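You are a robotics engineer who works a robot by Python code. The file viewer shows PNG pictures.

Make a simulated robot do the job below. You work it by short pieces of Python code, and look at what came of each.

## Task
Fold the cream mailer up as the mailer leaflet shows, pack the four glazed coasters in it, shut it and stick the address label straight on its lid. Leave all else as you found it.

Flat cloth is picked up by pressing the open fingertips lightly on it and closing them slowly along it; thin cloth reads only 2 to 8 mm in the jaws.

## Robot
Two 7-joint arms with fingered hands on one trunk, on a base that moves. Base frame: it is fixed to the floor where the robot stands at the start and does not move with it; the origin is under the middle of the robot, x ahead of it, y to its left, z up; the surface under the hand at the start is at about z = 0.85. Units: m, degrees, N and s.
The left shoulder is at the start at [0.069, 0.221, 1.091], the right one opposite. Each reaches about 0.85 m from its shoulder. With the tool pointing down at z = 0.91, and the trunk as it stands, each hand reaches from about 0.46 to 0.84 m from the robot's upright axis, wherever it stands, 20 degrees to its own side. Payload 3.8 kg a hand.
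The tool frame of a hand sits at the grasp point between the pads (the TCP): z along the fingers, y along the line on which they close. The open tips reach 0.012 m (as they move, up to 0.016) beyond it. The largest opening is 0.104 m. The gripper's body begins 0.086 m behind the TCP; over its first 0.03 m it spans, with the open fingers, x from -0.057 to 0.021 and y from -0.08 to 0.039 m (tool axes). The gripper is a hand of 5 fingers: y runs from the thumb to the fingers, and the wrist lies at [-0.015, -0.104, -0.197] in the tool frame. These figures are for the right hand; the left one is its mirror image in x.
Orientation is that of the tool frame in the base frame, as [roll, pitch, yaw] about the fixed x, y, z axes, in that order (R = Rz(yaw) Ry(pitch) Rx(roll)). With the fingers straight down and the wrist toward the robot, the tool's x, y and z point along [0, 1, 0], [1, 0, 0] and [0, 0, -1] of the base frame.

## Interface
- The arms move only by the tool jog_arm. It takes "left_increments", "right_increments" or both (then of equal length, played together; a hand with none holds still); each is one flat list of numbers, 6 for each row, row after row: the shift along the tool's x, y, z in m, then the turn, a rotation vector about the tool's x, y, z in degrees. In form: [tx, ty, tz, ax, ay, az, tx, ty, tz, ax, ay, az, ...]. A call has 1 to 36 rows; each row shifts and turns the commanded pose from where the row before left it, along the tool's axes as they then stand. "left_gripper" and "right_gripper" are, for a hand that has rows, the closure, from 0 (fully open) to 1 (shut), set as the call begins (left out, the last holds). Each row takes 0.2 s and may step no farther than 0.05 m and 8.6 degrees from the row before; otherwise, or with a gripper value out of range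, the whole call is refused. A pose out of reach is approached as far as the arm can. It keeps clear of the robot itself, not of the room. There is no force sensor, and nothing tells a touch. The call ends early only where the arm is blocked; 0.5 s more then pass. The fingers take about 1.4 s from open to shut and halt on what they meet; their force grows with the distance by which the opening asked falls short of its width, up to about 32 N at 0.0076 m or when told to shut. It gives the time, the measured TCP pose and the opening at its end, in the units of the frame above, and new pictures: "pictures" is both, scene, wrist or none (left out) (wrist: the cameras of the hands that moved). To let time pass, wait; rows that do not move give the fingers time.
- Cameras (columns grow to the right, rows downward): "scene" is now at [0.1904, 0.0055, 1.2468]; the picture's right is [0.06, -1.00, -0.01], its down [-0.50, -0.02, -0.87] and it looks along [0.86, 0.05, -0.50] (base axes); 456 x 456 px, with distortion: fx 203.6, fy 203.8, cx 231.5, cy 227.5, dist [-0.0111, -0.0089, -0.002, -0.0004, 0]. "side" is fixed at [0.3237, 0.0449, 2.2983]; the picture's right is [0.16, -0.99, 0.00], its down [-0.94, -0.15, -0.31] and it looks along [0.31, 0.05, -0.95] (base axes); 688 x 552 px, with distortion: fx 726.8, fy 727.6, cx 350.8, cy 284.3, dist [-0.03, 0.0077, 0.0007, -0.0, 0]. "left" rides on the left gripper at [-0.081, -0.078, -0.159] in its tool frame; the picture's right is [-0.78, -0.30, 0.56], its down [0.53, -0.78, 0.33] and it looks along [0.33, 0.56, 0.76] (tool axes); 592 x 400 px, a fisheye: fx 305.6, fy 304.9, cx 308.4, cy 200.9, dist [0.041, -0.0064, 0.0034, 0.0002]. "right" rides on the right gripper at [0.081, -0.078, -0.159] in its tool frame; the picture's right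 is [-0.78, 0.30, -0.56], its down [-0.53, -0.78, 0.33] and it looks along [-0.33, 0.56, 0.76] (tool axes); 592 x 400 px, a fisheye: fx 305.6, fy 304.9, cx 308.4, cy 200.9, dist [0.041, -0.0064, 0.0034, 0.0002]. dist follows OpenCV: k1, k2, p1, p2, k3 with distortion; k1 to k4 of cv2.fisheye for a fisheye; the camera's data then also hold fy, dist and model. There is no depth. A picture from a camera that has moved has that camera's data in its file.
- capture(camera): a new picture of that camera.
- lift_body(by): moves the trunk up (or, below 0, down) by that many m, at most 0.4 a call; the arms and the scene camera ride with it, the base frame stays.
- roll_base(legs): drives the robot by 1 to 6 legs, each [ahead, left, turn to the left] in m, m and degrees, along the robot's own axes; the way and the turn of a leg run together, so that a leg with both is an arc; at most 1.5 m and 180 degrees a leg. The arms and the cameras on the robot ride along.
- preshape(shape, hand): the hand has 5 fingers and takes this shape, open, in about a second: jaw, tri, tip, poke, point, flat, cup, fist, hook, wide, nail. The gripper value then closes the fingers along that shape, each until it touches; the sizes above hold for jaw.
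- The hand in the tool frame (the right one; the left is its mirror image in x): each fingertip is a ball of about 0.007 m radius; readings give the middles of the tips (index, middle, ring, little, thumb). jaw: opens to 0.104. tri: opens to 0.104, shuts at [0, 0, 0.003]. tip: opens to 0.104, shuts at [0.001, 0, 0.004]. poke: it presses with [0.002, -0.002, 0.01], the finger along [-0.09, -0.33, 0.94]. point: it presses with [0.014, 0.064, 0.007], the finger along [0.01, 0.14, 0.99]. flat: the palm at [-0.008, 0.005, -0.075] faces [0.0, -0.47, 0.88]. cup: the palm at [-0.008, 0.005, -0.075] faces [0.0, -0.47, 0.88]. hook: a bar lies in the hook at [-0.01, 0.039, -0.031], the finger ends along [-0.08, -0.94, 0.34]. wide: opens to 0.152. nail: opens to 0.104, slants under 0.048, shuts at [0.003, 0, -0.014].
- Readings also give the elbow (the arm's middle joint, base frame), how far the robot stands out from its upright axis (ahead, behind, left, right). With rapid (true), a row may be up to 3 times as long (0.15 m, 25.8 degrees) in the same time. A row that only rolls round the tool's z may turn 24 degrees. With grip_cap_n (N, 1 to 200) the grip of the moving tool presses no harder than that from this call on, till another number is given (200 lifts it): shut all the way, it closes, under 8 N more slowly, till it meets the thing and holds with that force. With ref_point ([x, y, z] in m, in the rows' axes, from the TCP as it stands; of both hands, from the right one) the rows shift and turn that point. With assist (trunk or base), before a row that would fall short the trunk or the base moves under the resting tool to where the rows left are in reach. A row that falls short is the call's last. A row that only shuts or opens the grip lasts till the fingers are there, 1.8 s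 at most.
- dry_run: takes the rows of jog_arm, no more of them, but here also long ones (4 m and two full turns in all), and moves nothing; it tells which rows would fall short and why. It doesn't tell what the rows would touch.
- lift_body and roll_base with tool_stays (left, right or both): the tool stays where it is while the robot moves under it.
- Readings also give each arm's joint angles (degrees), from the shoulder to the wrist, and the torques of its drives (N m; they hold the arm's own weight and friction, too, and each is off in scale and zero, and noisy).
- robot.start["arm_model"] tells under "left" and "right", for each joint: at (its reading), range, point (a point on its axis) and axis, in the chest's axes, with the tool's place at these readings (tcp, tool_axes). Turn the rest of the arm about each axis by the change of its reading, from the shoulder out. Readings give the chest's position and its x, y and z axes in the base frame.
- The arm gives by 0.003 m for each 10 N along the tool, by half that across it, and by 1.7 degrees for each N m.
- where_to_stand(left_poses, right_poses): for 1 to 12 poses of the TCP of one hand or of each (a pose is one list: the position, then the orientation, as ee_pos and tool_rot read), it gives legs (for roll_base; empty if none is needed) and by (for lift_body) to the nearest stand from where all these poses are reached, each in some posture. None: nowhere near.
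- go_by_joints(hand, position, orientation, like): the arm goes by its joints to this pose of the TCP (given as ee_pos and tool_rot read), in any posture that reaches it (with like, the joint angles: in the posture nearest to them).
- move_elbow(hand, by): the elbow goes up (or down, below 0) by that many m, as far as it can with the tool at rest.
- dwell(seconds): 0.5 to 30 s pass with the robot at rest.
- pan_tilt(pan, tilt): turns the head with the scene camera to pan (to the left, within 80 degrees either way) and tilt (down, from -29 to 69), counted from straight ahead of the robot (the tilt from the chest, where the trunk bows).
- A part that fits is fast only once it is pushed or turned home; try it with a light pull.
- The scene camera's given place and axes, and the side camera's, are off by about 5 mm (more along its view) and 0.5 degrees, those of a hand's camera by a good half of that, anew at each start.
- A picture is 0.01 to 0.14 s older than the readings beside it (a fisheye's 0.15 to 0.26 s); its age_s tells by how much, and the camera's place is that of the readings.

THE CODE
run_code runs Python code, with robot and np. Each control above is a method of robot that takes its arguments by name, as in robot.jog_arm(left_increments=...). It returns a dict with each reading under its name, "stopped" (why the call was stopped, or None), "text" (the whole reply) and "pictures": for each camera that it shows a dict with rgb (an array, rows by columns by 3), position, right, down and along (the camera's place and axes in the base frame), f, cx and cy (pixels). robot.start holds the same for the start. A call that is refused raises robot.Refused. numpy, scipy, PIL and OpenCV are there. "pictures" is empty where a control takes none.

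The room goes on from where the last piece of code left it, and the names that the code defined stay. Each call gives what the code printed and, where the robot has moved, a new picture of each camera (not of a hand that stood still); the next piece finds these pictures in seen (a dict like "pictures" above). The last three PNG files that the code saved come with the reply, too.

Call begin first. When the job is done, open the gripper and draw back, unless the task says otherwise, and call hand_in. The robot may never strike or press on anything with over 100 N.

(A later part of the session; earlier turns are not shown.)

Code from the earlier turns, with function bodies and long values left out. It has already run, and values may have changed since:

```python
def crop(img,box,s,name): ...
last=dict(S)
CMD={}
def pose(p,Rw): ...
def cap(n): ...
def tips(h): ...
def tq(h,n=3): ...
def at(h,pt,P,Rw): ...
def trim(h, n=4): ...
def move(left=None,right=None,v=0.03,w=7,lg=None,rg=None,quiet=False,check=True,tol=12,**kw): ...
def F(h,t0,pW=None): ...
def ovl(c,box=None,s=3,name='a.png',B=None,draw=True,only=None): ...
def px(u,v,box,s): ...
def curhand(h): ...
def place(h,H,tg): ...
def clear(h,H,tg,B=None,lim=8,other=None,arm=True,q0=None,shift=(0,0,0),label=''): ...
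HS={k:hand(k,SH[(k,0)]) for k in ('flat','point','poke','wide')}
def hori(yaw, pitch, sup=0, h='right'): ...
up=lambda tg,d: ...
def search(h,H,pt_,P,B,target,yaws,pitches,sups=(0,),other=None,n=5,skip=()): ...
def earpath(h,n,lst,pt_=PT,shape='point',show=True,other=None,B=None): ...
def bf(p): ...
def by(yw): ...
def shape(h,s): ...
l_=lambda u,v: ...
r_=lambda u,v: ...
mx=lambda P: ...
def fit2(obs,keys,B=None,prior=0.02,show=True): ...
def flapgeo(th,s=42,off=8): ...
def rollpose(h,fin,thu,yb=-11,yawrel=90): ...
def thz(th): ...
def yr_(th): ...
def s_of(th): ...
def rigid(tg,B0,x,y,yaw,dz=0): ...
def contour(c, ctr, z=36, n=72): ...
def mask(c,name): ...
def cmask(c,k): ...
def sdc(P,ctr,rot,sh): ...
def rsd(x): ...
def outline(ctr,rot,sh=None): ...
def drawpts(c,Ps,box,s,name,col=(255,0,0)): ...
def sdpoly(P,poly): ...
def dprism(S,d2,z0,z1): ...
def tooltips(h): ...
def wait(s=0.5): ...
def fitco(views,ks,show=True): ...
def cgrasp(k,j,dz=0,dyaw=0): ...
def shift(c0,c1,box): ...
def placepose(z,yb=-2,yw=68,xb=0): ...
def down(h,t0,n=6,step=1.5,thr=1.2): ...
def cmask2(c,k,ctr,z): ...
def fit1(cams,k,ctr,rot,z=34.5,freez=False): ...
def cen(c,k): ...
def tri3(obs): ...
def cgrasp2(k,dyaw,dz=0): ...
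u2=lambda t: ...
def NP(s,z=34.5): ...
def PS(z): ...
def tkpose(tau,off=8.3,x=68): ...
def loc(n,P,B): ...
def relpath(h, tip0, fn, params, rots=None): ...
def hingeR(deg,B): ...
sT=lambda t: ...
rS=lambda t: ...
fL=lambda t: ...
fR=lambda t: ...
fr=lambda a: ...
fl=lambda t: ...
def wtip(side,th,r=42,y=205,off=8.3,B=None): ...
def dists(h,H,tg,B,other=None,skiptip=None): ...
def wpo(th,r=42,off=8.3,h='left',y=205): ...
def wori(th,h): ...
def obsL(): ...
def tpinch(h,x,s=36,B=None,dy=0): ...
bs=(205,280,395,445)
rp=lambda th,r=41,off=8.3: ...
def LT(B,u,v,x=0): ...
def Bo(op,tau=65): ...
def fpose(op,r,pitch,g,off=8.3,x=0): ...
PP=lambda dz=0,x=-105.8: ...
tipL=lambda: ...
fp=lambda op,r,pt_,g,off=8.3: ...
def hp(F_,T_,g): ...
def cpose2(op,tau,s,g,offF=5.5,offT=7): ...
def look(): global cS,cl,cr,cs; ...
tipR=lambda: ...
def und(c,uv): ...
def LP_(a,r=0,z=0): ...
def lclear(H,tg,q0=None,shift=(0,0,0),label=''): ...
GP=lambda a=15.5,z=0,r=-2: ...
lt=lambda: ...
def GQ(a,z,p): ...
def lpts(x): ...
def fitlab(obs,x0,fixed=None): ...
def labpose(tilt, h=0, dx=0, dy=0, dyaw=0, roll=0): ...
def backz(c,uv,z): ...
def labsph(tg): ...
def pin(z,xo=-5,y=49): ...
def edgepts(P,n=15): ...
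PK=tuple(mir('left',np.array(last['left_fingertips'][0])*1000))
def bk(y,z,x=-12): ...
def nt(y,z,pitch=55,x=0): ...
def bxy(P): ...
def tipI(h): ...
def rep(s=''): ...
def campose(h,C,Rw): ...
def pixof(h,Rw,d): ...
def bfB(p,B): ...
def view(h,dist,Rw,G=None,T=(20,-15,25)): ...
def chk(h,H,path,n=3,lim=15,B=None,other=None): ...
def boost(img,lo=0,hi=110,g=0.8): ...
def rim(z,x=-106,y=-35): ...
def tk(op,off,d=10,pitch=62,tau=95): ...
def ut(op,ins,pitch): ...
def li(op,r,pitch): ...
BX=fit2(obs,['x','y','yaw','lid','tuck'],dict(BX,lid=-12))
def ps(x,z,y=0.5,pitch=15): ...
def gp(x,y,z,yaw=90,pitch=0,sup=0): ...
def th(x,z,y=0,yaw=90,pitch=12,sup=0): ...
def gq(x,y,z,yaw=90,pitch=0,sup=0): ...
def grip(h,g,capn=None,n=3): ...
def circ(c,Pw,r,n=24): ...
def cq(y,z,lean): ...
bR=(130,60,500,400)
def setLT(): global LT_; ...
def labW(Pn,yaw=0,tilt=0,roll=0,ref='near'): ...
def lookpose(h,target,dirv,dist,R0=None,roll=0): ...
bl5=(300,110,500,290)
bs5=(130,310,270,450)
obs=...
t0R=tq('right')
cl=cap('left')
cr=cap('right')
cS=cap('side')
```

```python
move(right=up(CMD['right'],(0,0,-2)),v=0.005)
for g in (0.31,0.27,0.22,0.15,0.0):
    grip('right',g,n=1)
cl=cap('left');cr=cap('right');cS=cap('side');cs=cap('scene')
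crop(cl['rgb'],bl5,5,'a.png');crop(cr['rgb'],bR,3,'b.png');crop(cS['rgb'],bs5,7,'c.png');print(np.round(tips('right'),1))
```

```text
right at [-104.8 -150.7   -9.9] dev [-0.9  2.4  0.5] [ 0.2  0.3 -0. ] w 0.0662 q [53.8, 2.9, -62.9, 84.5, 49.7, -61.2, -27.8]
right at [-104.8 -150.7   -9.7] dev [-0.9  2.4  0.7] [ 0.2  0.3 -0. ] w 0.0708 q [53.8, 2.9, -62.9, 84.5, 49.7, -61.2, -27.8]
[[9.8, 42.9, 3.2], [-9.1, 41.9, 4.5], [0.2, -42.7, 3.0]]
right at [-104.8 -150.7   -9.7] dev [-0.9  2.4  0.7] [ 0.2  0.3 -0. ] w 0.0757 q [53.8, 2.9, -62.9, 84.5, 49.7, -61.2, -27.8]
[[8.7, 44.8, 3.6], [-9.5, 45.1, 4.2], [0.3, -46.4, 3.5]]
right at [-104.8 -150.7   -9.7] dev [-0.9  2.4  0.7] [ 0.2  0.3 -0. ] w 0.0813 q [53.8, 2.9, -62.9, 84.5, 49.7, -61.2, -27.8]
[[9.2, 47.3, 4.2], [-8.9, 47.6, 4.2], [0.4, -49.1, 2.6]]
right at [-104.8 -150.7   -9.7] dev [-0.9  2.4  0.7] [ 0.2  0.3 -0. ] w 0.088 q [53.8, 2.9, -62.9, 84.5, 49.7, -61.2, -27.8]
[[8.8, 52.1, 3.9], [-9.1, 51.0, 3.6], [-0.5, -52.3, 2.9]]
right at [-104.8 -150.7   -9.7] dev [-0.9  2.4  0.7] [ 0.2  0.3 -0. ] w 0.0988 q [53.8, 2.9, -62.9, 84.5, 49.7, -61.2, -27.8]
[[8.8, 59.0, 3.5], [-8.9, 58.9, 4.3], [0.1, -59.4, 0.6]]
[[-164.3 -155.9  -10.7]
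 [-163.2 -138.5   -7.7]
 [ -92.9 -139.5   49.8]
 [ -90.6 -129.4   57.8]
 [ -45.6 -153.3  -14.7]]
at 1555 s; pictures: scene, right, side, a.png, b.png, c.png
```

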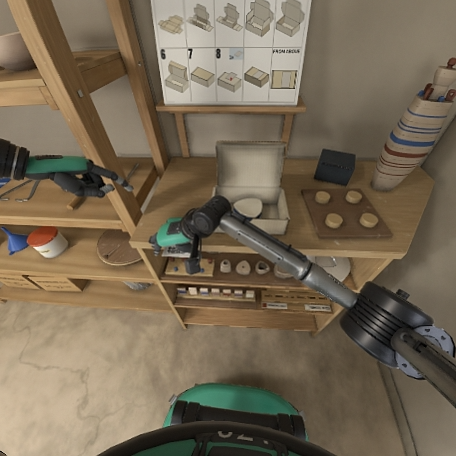

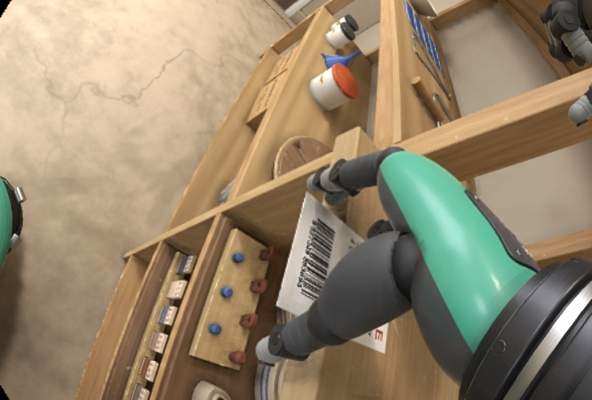

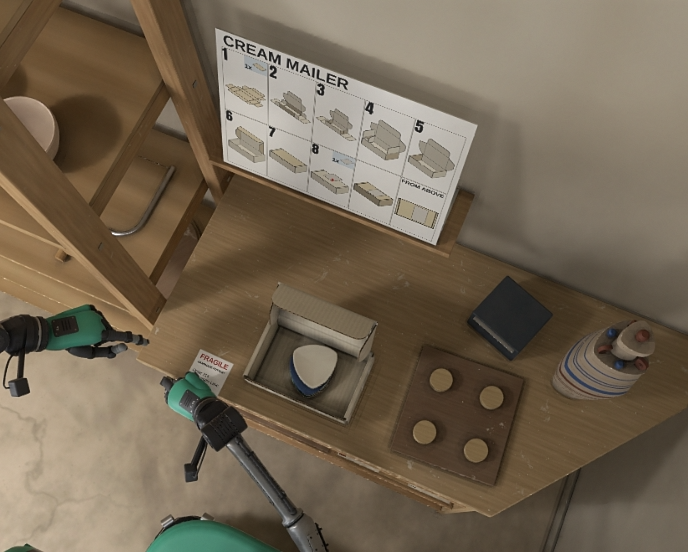

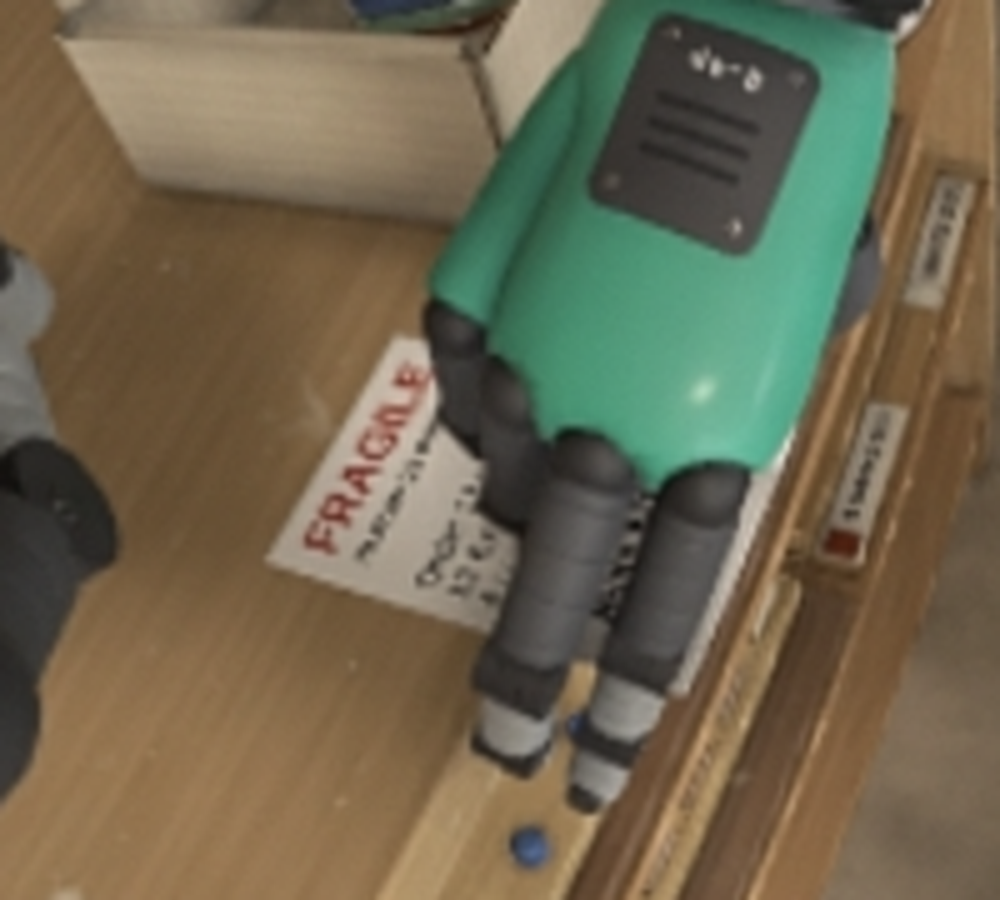

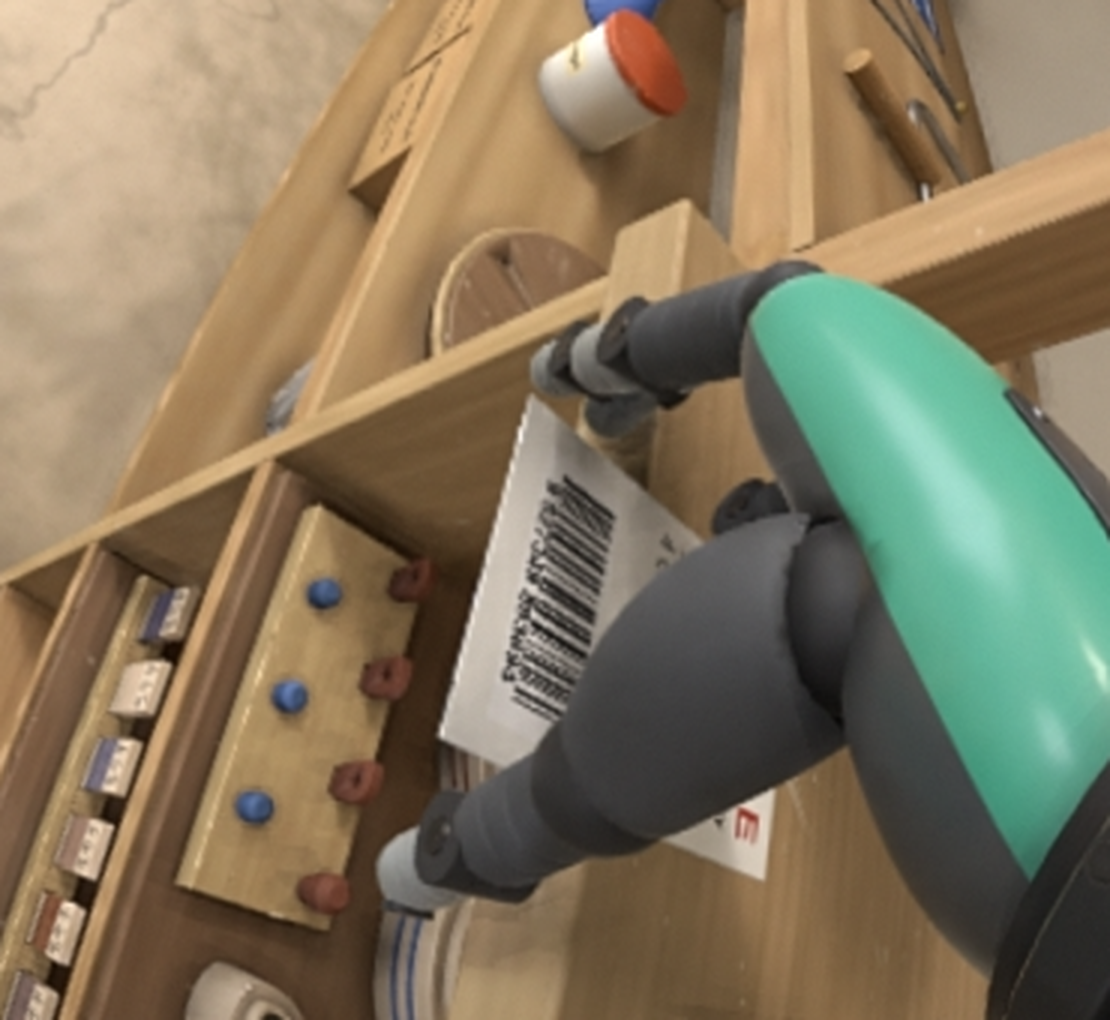

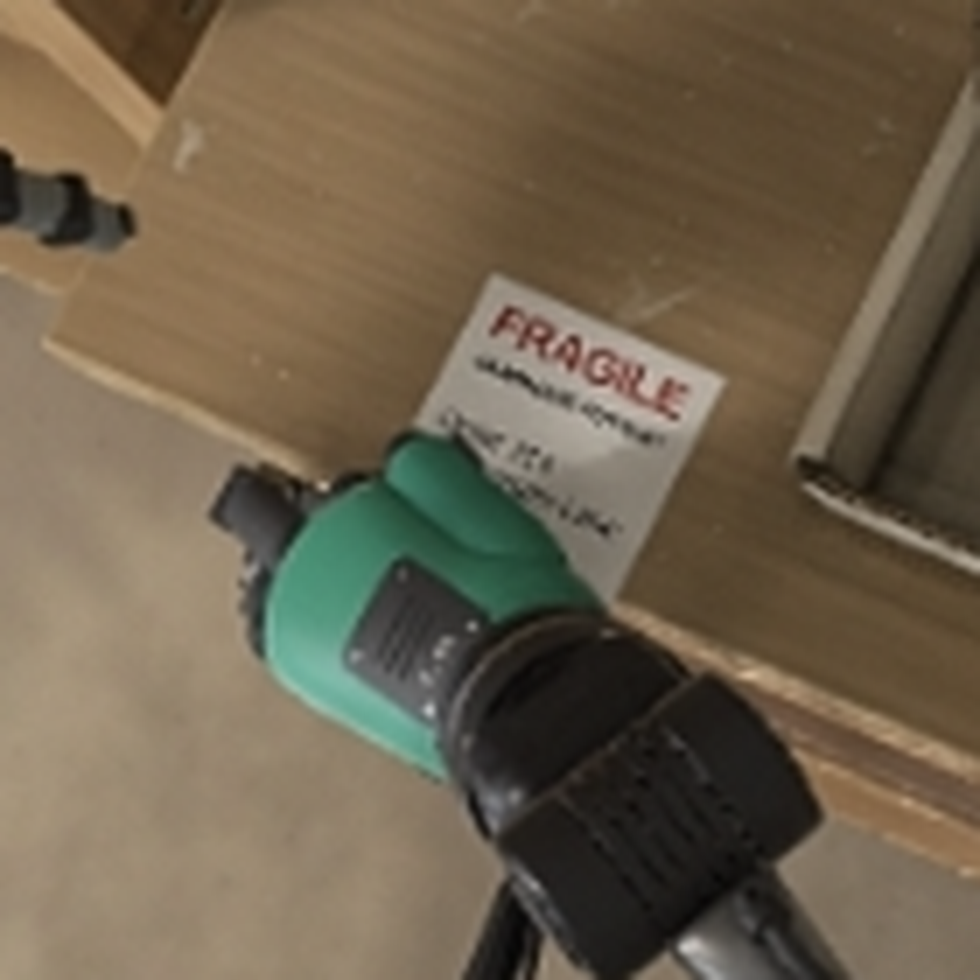

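```python
obs=[(cl,'BL',px(266,563,bl5,5)),(cl,'BR',px(393,336,bl5,5)),
(cr,'FL',px(531,394,bR,3)),(cr,'FR',px(439,737,bR,3)),(cr,'BR',px(764,881,bR,3)),
(cS,'BL',px(495,272,bs5,7)),(cS,'BR',px(727,376,bs5,7))]
xpark=fitlab(obs,np.array([-105,-170,2,0,0,0.]))
move(right=[up(CMD['right'],(0,-15,0)),up(CMD['right'],(0,-25,60))],v=0.02)
move(right=up(CMD['right'],(120,20,90)),v=0.05)
cl=cap('left');cr=cap('right');cS=cap('side');cs=cap('scene')
crop(cl['rgb'],bl5,5,'a.png');crop(cS['rgb'],(165,275,385,445),5,'c.png')
```

```text
x,y,z,yaw,tilt,roll [-104.3 -169.8    2.6    1.1    0.9   -0.9] [[-0.6, -0.4], [-0.3, -0.8], [-0.6, -0.6], [0.3, 0.2], [-0.7, 0.1], [-0.2, -0.4], [-0.1, -0.3]]
right at [-103.9 -178.4   51.1] dev [ 0.  -0.3  1.5] [-0.2  0.3 -0. ] w 0.0988 q [57.0, 4.1, -61.9, 94.2, 50.1, -68.9, -19.9]
right at [  17.5 -159.5  139.1] dev [ 1.4 -1.4 -0.5] [-0.2  0.4 -0. ] w 0.0989 q [60.4, 19.7, -48.4, 108.4, 65.3, -80.1, -23.6]
at 1557 s; pictures: scene, right, side, a.png, c.png
```

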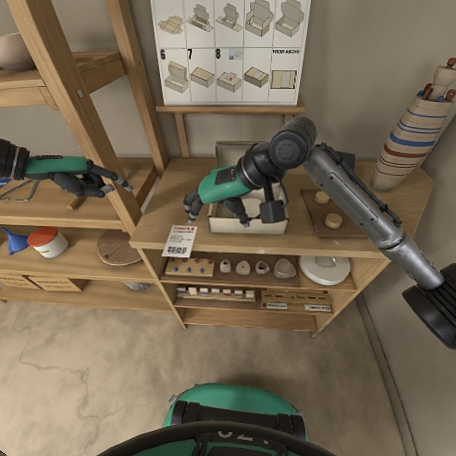

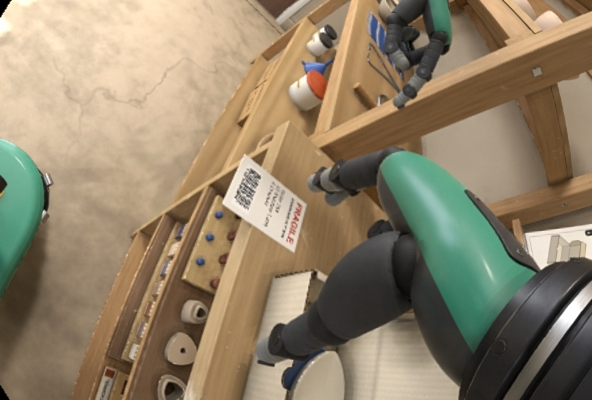

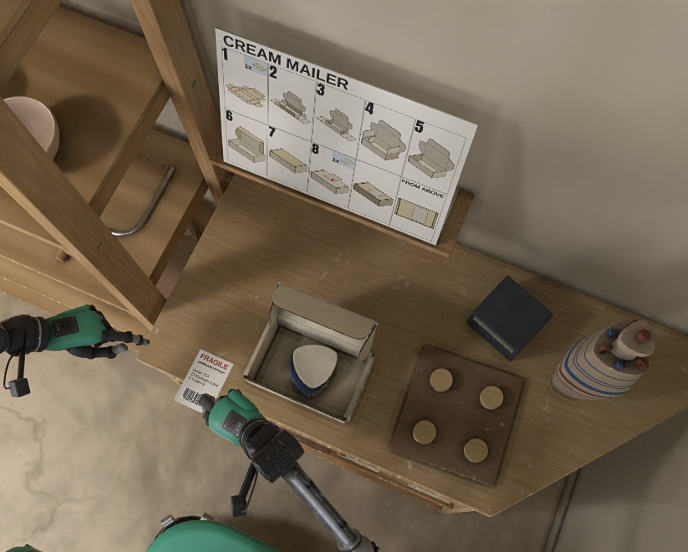

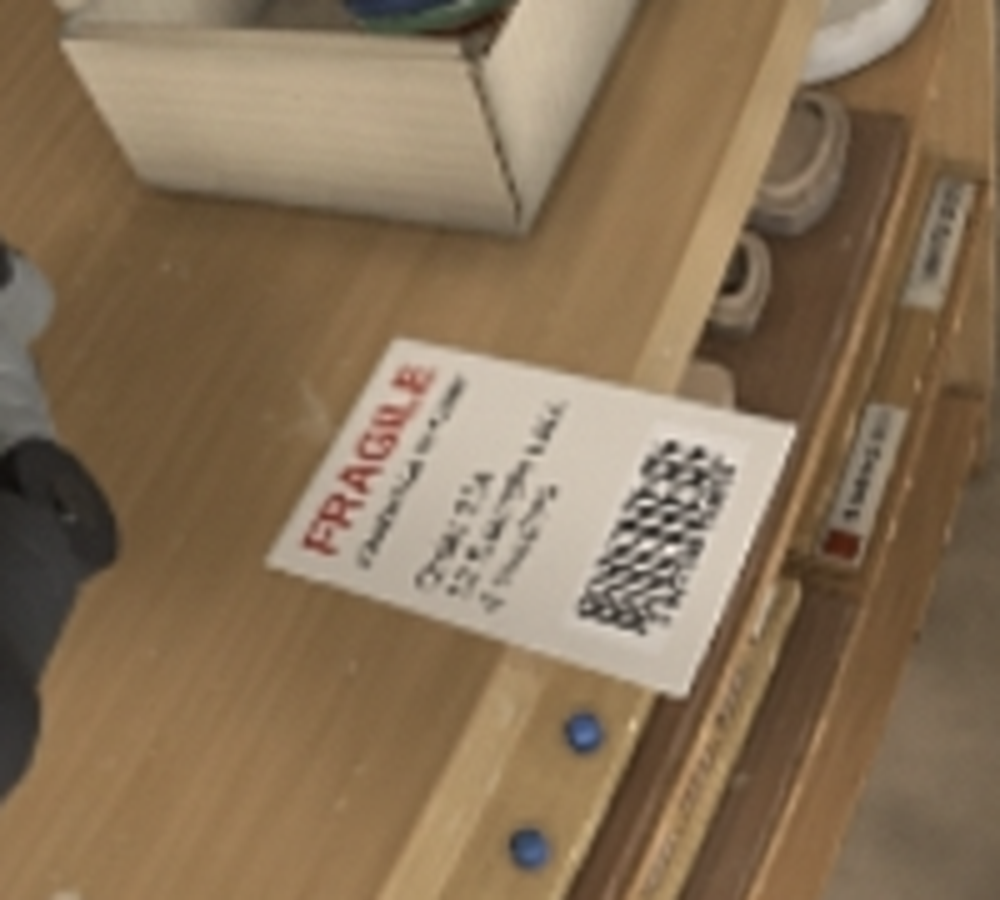

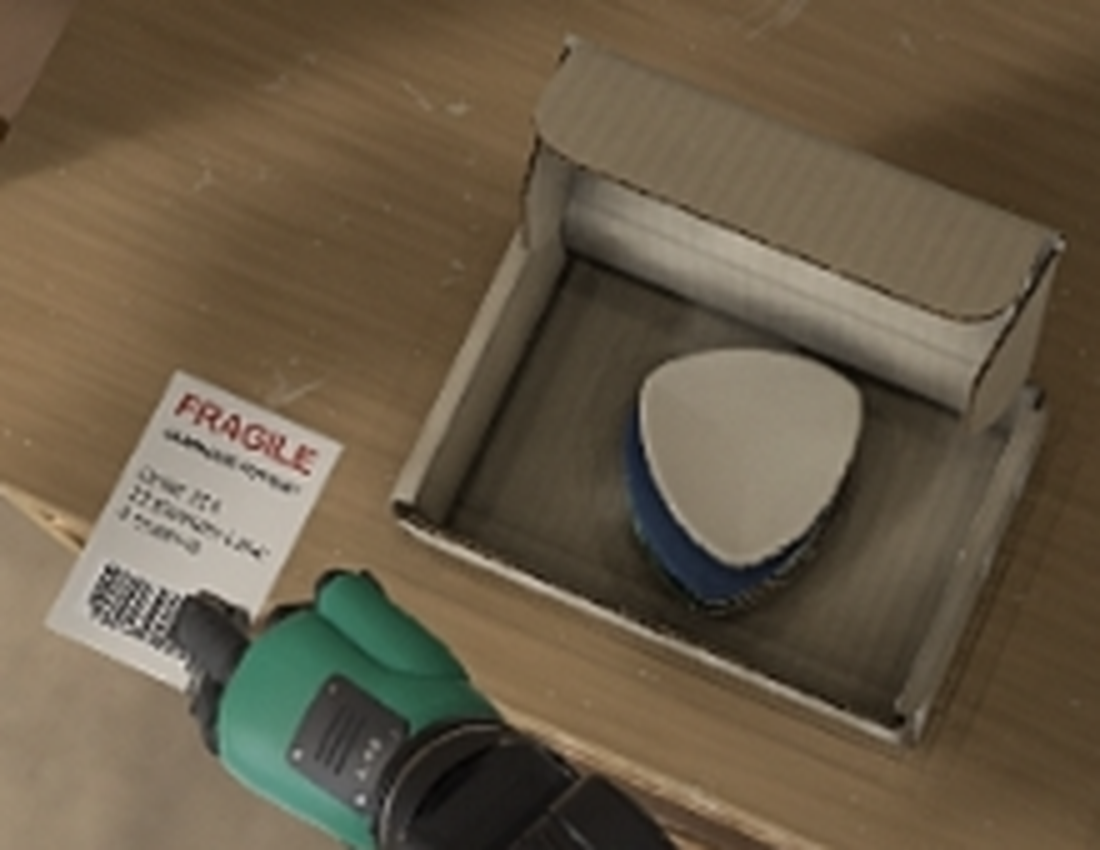

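```python
import linecache
fn=fpose.__code__.co_filename; print(fn, nt.__code__.co_filename, labW.__code__.co_filename)
import re
pre=re.sub(r'\d+','%d',fn); n0=int(re.findall(r'\d+',fn)[-1]); print(pre,n0)
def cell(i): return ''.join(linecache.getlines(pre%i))
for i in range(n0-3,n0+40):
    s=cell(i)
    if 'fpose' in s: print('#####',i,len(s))
```

```text
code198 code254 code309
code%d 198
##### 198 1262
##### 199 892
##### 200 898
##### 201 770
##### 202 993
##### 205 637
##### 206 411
at 1557 s; pictures: none, as the robot has not moved
```

```python
Rp=hori(by(-40),26,18,'left')
rA=pose((230,-120,220),hori(30,10,0))
chk('right',curhand('right'),[rA],n=2,lim=30)
move(right=rA,v=0.05,w=7)
OR_=place('right',curhand('right'),CMD['right'])
chk('left',HS['point'],[up(PP(70),(-40,-20,0)),PP(25),PP(0)],n=2,lim=45,other=OR_)
```

```text
r [123, -139, 180] q[55, 33, -35, 120, 61, -84, -1] 
 r [230, -120, 220] q[52, 42, -21, 124, 58, -90, 18] 
right at [ 229.7 -120.8  221.6] dev [-0.3 -0.8  1.6] [-0.3  0.3 -0.3] w 0.0989 q [52.5, 44.4, -22.6, 124.5, 59.5, -88.5, 19.8]
 l [-170, -119, 135] q[45, 87, -42, 113, 119, -37, -24] POST/palm 41; RACK/palm 59
 l [-102, -91, 115] q[46, 76, -47, 114, 102, -26, -8] 
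 l [-82, -81, 92] q[47, 71, -50, 112, 94, -25, -3] 
 l [-62, -71, 70] q[47, 66, -52, 109, 87, -24, 0] front/t 35; earFL/i 29; sideL/i 25; brL/i 25; inL/i 25
 l [-62, -71, 57] q[46, 65, -53, 108, 88, -23, -2] front/t 28; earFL/i 17; earBL/i 36; sideL/i 12; brL/i 12; inL/i 12
 l [-62, -71, 45] q[45, 65, -53, 107, 88, -22, -4] front/t 23; earFL/i 6; earBL/i 26; sideL/i 0; brL/i -0; inL/i 0
at 1560 s; pictures: scene, right, side
```

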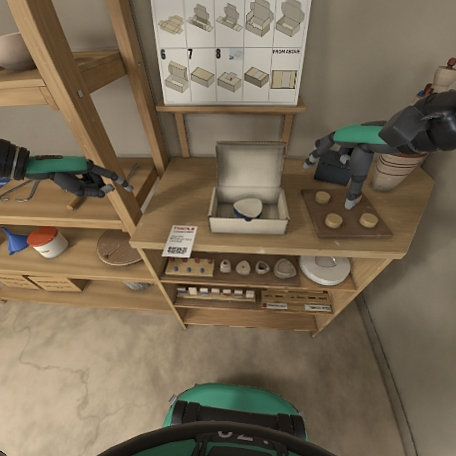

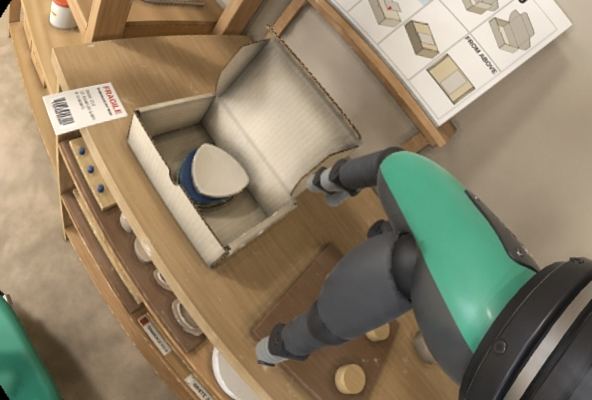

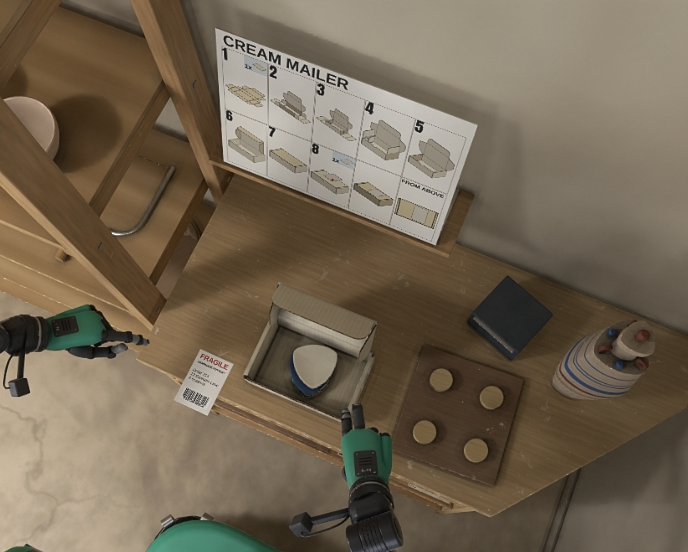

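```python
move(left=[up(PP(70),(-40,-20,0)),PP(22)],v=0.035,w=6); trim('left')
cs=cap('side'); cl=cap('left'); cr=cap('right'); cS=cap('scene')
bl6=(200,0,540,300); br6=(100,10,380,290)
ovl(cs,bs,5,'a.png',BX); ovl(cl,bl6,4,'b.png',BX); ovl(cr,br6,4,'c.png',BX)
```

```text
left at [-62.2 -73.5  68.2] dev [-0.2 -2.3  1.4] [-0.4  0.2  0. ] w 0.0962 q [48.4, 67.1, -54.5, 110.2, 87.5, -23.4, 1.0]
left trim [-1.3 -0.7  1.6] [-0.4  0.4 -0. ]
at 1565 s; pictures: scene, left, side, a.png, b.png, c.png
```

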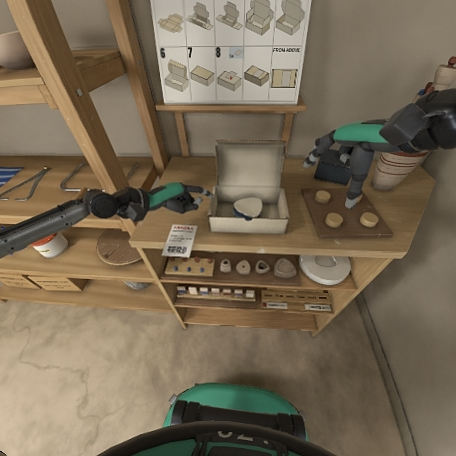

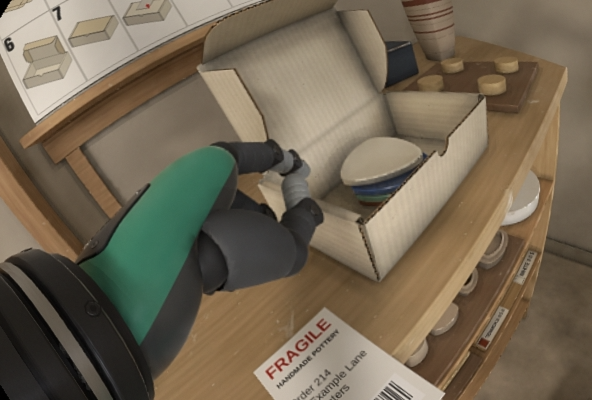

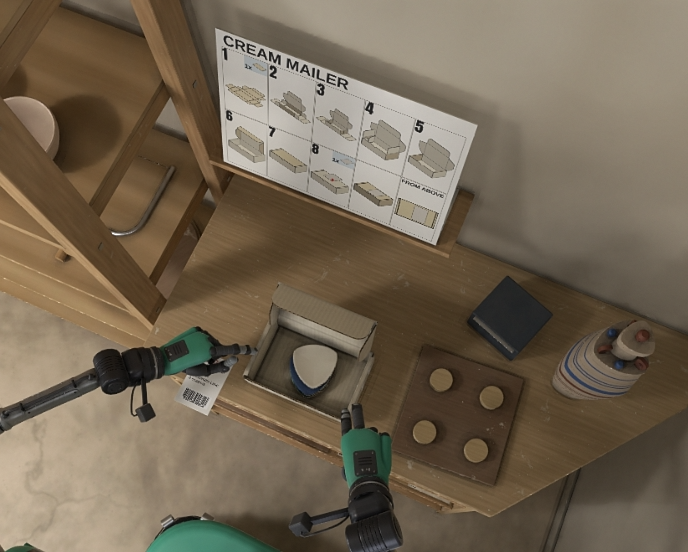

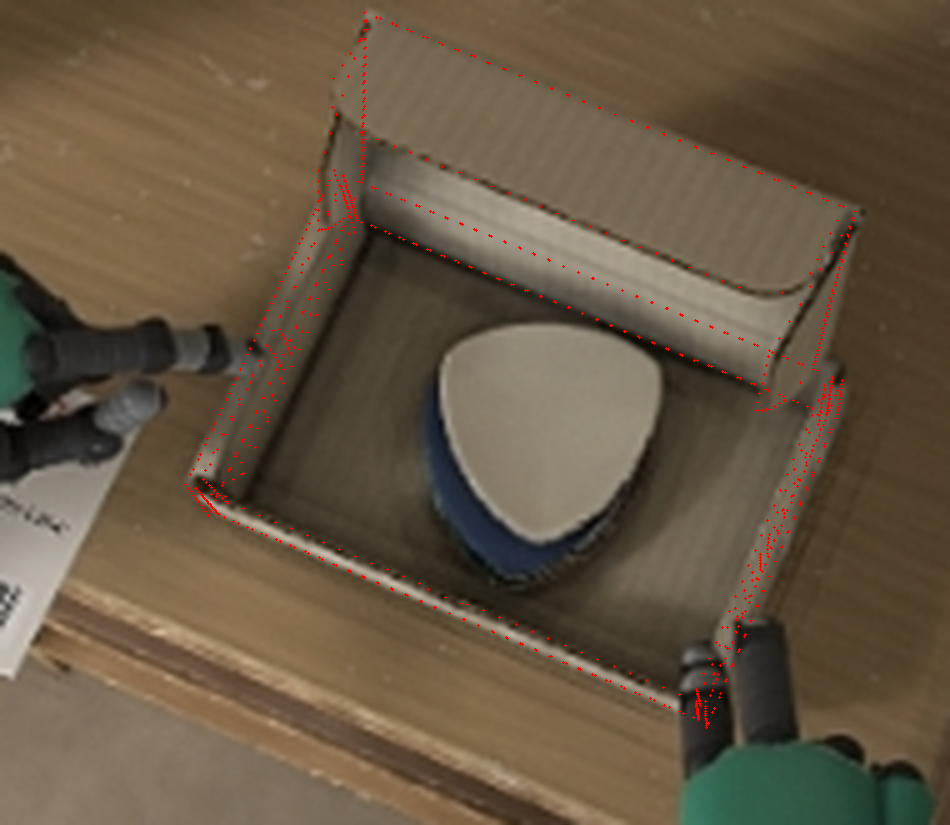

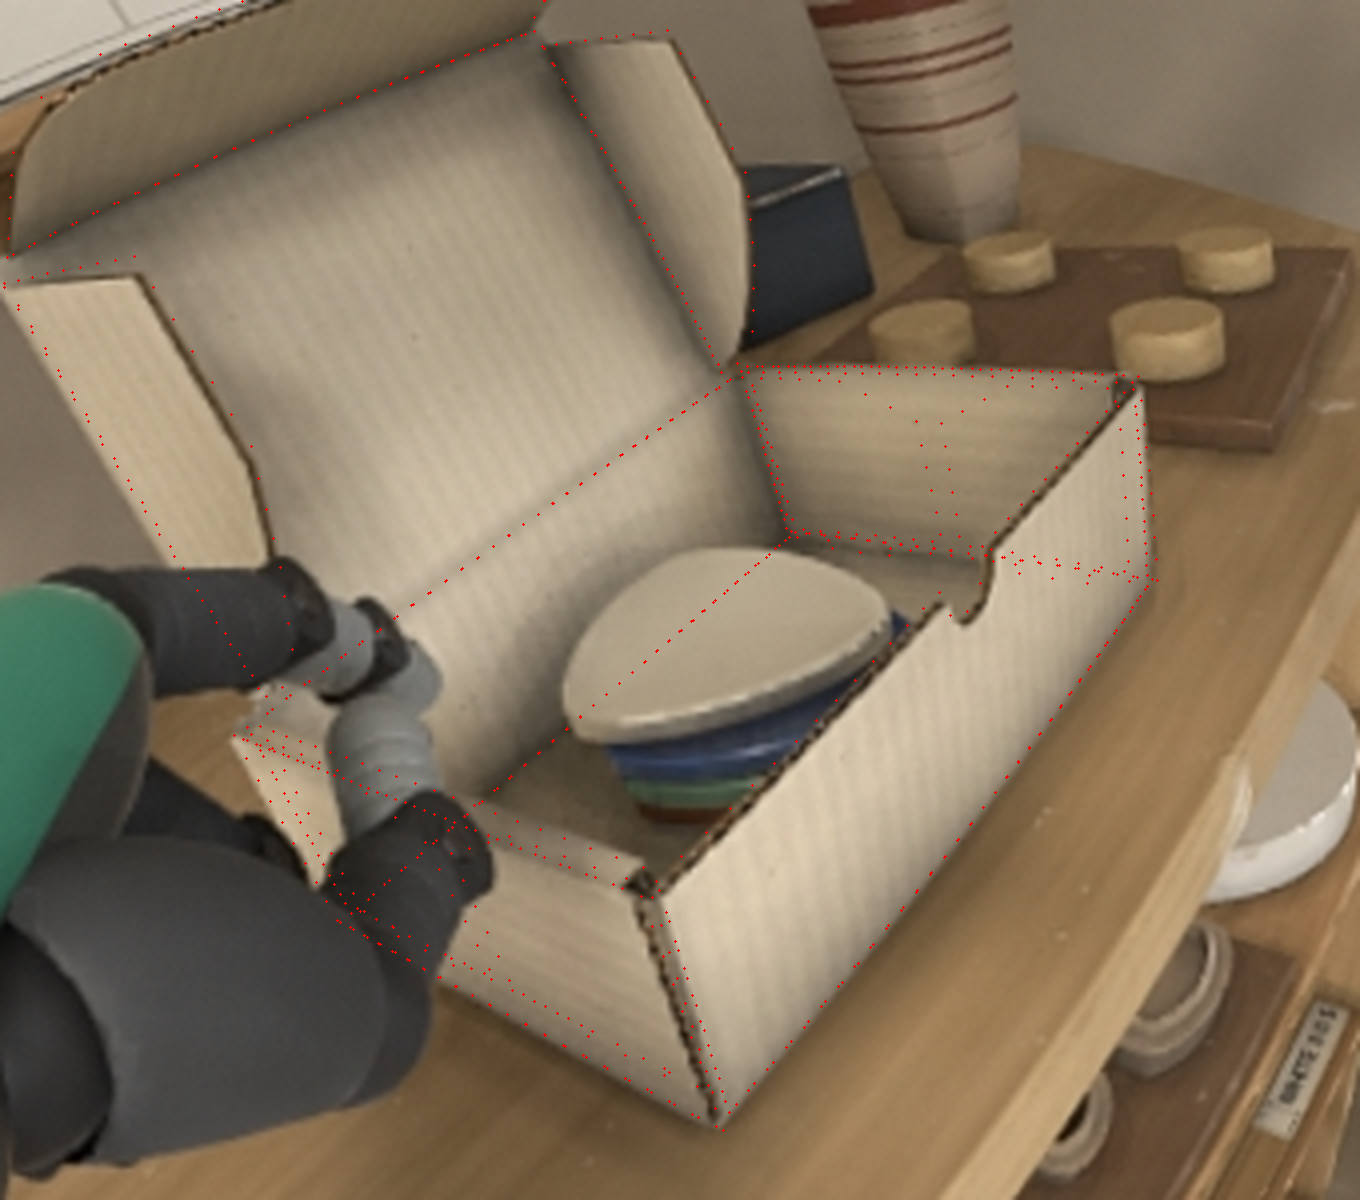

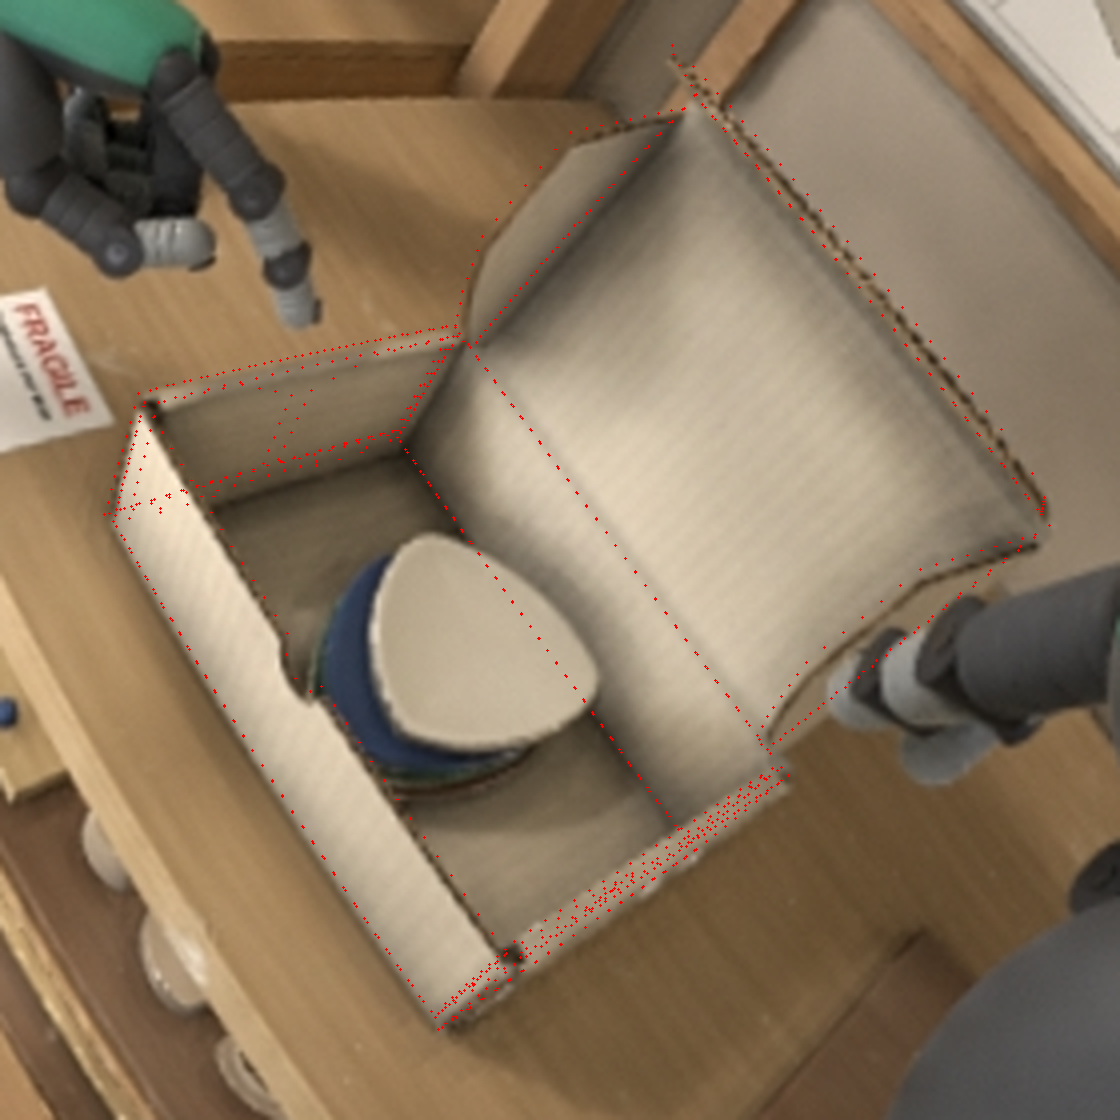

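```python
move(left=PP(6),v=0.006)
t0L=tq('left'); tipL=lambda: tips('left')[0]
for i in range(12):
    move(left=up(CMD['left'],(0,0,-1.5)),v=0.002,quiet=True); f=F('left',t0L,tipL()); print(bxy(tipL()),f)
    if f[2]>7: break
wh=[bxy(np.r_[backz(cs,px(u,v,bs,5),34.5),34.5]) for u,v in [(445,350),(655,358),(540,543)]]; print(wh,np.mean(wh,0))
wh=[bxy(np.r_[backz(cr,px(u,v,br6,4),34.5),34.5]) for u,v in [(425,535),(597,690),(402,725)]]; print(wh,np.mean(wh,0))
print('blue front',bxy(np.r_[backz(cs,px(513,578,bs,5),26.5),26.5]),bxy(np.r_[backz(cr,px(362,757,br6,4),26.5),26.5]))
OL=place('left',curhand('left'),CMD['left'])
for p in (0,10): 
    clear('right',HS['point'],nt(10,41,p,8),BX,lim=25,other=OL); clear('right',HS['point'],nt(-8,41,p,8),BX,lim=25,other=OL)
```

```text
left at [-61.3 -71.4  50.3] dev [ 0.7 -0.3 -0.5] [ 0.1 -0.1  0. ] w 0.0962 q [46.6, 65.7, -54.9, 108.4, 88.3, -21.2, -2.1]
[-102.8  -19.7   78.7] [ 1.   1.1 -0.4]
[-103.7  -19.9   76.6] [-1.1 -1.   0.4]
[-102.   -19.    75.4] [-1.2 -1.3  0.5]
[-105.   -19.5   73.5] [-1.2 -1.9  1.1]
[-104.1  -19.3   73.4] [-0.8 -0.6  0.3]
[-103.9  -17.9   72.9] [-0.4  0.   0.8]
[-103.7  -17.5   72.5] [-0.7 -0.3  2.3]
[-104.5  -17.6   71.3] [-1.4 -1.2  3.4]
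[-103.5  -18.3   70.5] [-0.9 -0.8  4.1]
[-102.7  -18.2   72. ] [-1.4 -1.7  6. ]
[-103.1  -18.8   71.5] [-0.4 -0.2  6.7]
[-103.2  -18.7   71.5] [0.4 0.9 6. ]
[array([-43.6,  24.9,  34.5]), array([34.6, 54.4, 34.5]), array([ 22.3, -31. ,  34.5])] [ 4.4333 16.1    34.5   ]
[array([-41.1,  23.1,  34.5]), array([40.9, 47.2, 34.5]), array([ 21.3, -31.3,  34.5])] [ 7.0333 13.     34.5   ]
blue front [ 17.2 -46.7  26.5] [ 22.8 -46.   26.5]
 r [104, -56, 41] q[53, 17, -51, 98, 19, -89, 48] front/t 5
 r [105, -74, 41] q[52, 18, -51, 103, 18, -91, 50] front/t -5
 r [104, -55, 30] q[47, 19, -52, 104, 7, -83, 51] front/t -8
 r [105, -73, 30] q[45, 21, -52, 108, 6, -85, 52] front/t -11
at 1574 s; pictures: scene, left, side
```

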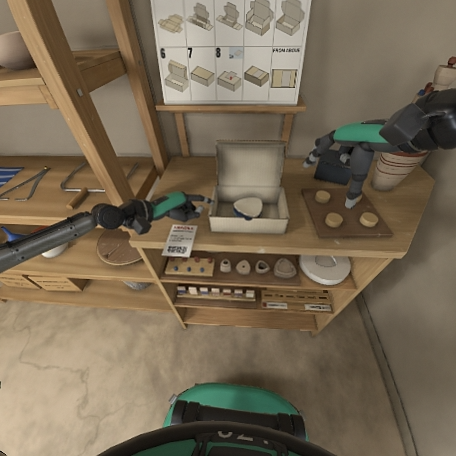

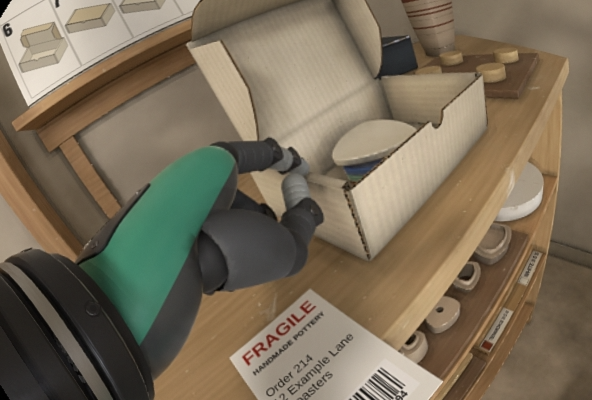

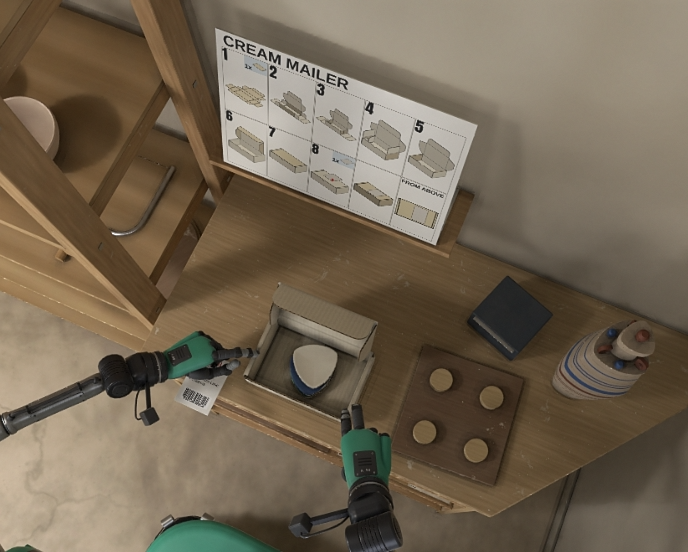

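```python
pkp=lambda y,z,yw_=30,p=0,x=6: at('right',PK,bf((x,y,z)),hori(by(yw_),p,0))
print(PK)
for yw_ in (0,30,60,90):
  for p in (0,-10):
    for y in (12,-4):
        clear('right',HS['poke'],pkp(y,40,yw_,p),BX,lim=25,other=OL,label='%d %d'%(yw_,p))
```

```text
(np.float64(1.5), np.float64(-0.6), np.float64(3.2))
0 0 r [87, 7, 43] q[61, 9, -51, 80, 20, -82, 44] back/m 17; lid/m 17
0 0 r [87, -9, 43] q[59, 11, -51, 84, 20, -84, 46] front/t 24
0 -10 r [87, 8, 43] q[67, 6, -50, 68, 29, -86, 40] back/m 11; lid/m 11
0 -10 r [87, -8, 43] q[65, 7, -50, 74, 28, -88, 42] 
30 0 r [86, 8, 43] q[61, 13, -47, 77, 40, -72, 10] back/m 15; lid/m 15
30 0 r [87, -8, 43] q[59, 15, -47, 82, 39, -73, 12] front/t 25
30 -10 r [86, 8, 43] q[67, 8, -48, 65, 43, -79, 7] back/m 10; lid/palm 4
30 -10 r [87, -8, 43] q[65, 10, -49, 71, 42, -81, 10] lid/palm 20
60 0 r [85, 8, 43] q[64, 10, -42, 64, 59, -74, -31] back/l 13; lid/l 8; wingR/palm 9
60 0 r [86, -8, 43] q[62, 12, -42, 70, 59, -74, -28] lid/l 23; wingR/palm 21
60 -10 r [85, 8, 43] q[70, 4, -45, 54, 56, -80, -30] back/l 8; lid/palm 2; tuck/wrist 20; wingR/wrist 15
60 -10 r [86, -8, 43] q[68, 7, -46, 61, 56, -81, -26] back/l 20; lid/palm 18
90 0 r [85, 8, 43] q[75, -1, -34, 35, 67, -86, -72] back/l 14; lid/l 9; tuck/wrist -4; wingR/wrist -22
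90 0 r [85, -8, 43] q[70, 3, -37, 46, 68, -87, -66] lid/l 25; tuck/wrist 7; wingR/wrist -8
90 -10 r [84, 8, 43] q[79, -5, -39, 30, 61, -87, -69] back/l 12; lid/l 9; tuck/wrist -9; wingR/wrist -7
90 -10 r [85, -8, 43] q[74, 0, -42, 43, 63, -89, -63] lid/l 24; tuck/wrist 2; wingR/wrist 2
at 1574 s; pictures: none, as the robot has not moved
```

```python
shape('right','poke')
path=[pkp(-50,150,15),pkp(-15,100,15),pkp(7,60,15),pkp(7,47,15)]
chk('right',HS['poke'],path,n=2,lim=22,other=OL)
move(right=path[:2],v=0.04,w=7); trim('right',3); move(right=path[2:],v=0.012)
t0R=tq('right')
for i in range(10):
    move(right=up(CMD['right'],(0,0,-1.2)),v=0.002,quiet=True); f=F('right',t0R,tipI('right')); print(bxy(tipI('right')),f,np.round(np.array(last['right_fingertips'][0])*1000,1))
    if f[2]>2.2: break
cs=cap('side'); cl=cap('left'); cr=cap('right')
bl7=(300,60,500,230); crop(cl['rgb'],bl7,5,'a.png'); crop(cr['rgb'],(180,120,440,380),4,'b.png')
```

```text
r [160, -87, 187] q[61, 30, -37, 114, 45, -93, 28] 
 r [89, -55, 153] q[66, 16, -47, 98, 36, -94, 35] 
 r [88, -37, 128] q[65, 16, -48, 94, 34, -89, 34] 
 r [88, -20, 103] q[64, 15, -49, 89, 33, -85, 32] 
 r [87, -9, 83] q[64, 15, -50, 86, 32, -81, 31] 
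 r [87, 2, 63] q[63, 14, -51, 82, 32, -78, 30] 
 r [87, 2, 57] q[62, 14, -51, 82, 31, -77, 30] 
 r [87, 2, 50] q[62, 14, -51, 82, 31, -77, 30] back/m 22; lid/m 21
right at [ 88.1 -17.6 104.6] dev [0.4 2.  1.4] [-0.1  0.2  0. ] w 0.0001 q [64.9, 15.2, -49.5, 88.9, 33.8, -84.6, 32.3]
right trim [0.2 0.1 1.1] [-0.1  0.2  0. ]
right at [85.1  2.6 49.9] dev [-1.7  0.1 -0.3] [-0.1  0.2  0. ] w 0.0001 q [62.0, 13.6, -51.2, 81.4, 31.3, -76.4, 30.2]
[ 2.9  8.  47.1] [ 0.5 -0.8  0.8] [ 3.1 -0.8  3.3]
[ 2.9  7.  43.9] [-0.  -0.3  0. ] [ 3.1 -0.8  3.3]
[ 4.3  7.4 43.2] [ 0.2  0.1 -0. ] [ 3.1 -0.8  3.3]
[ 4.2  7.6 42.9] [0.1 0.1 0.3] [ 3.1 -0.8  3.3]
[ 5.1  6.4 43.4] [ 0.4 -1.1  1.5] [ 2.  -2.1  2.8]
[ 6.2  6.2 42.4] [0.1 0.7 4. ] [ 2.  -2.1  2.8]
at 1589 s; pictures: scene, right, left, side, a.png, b.png
```

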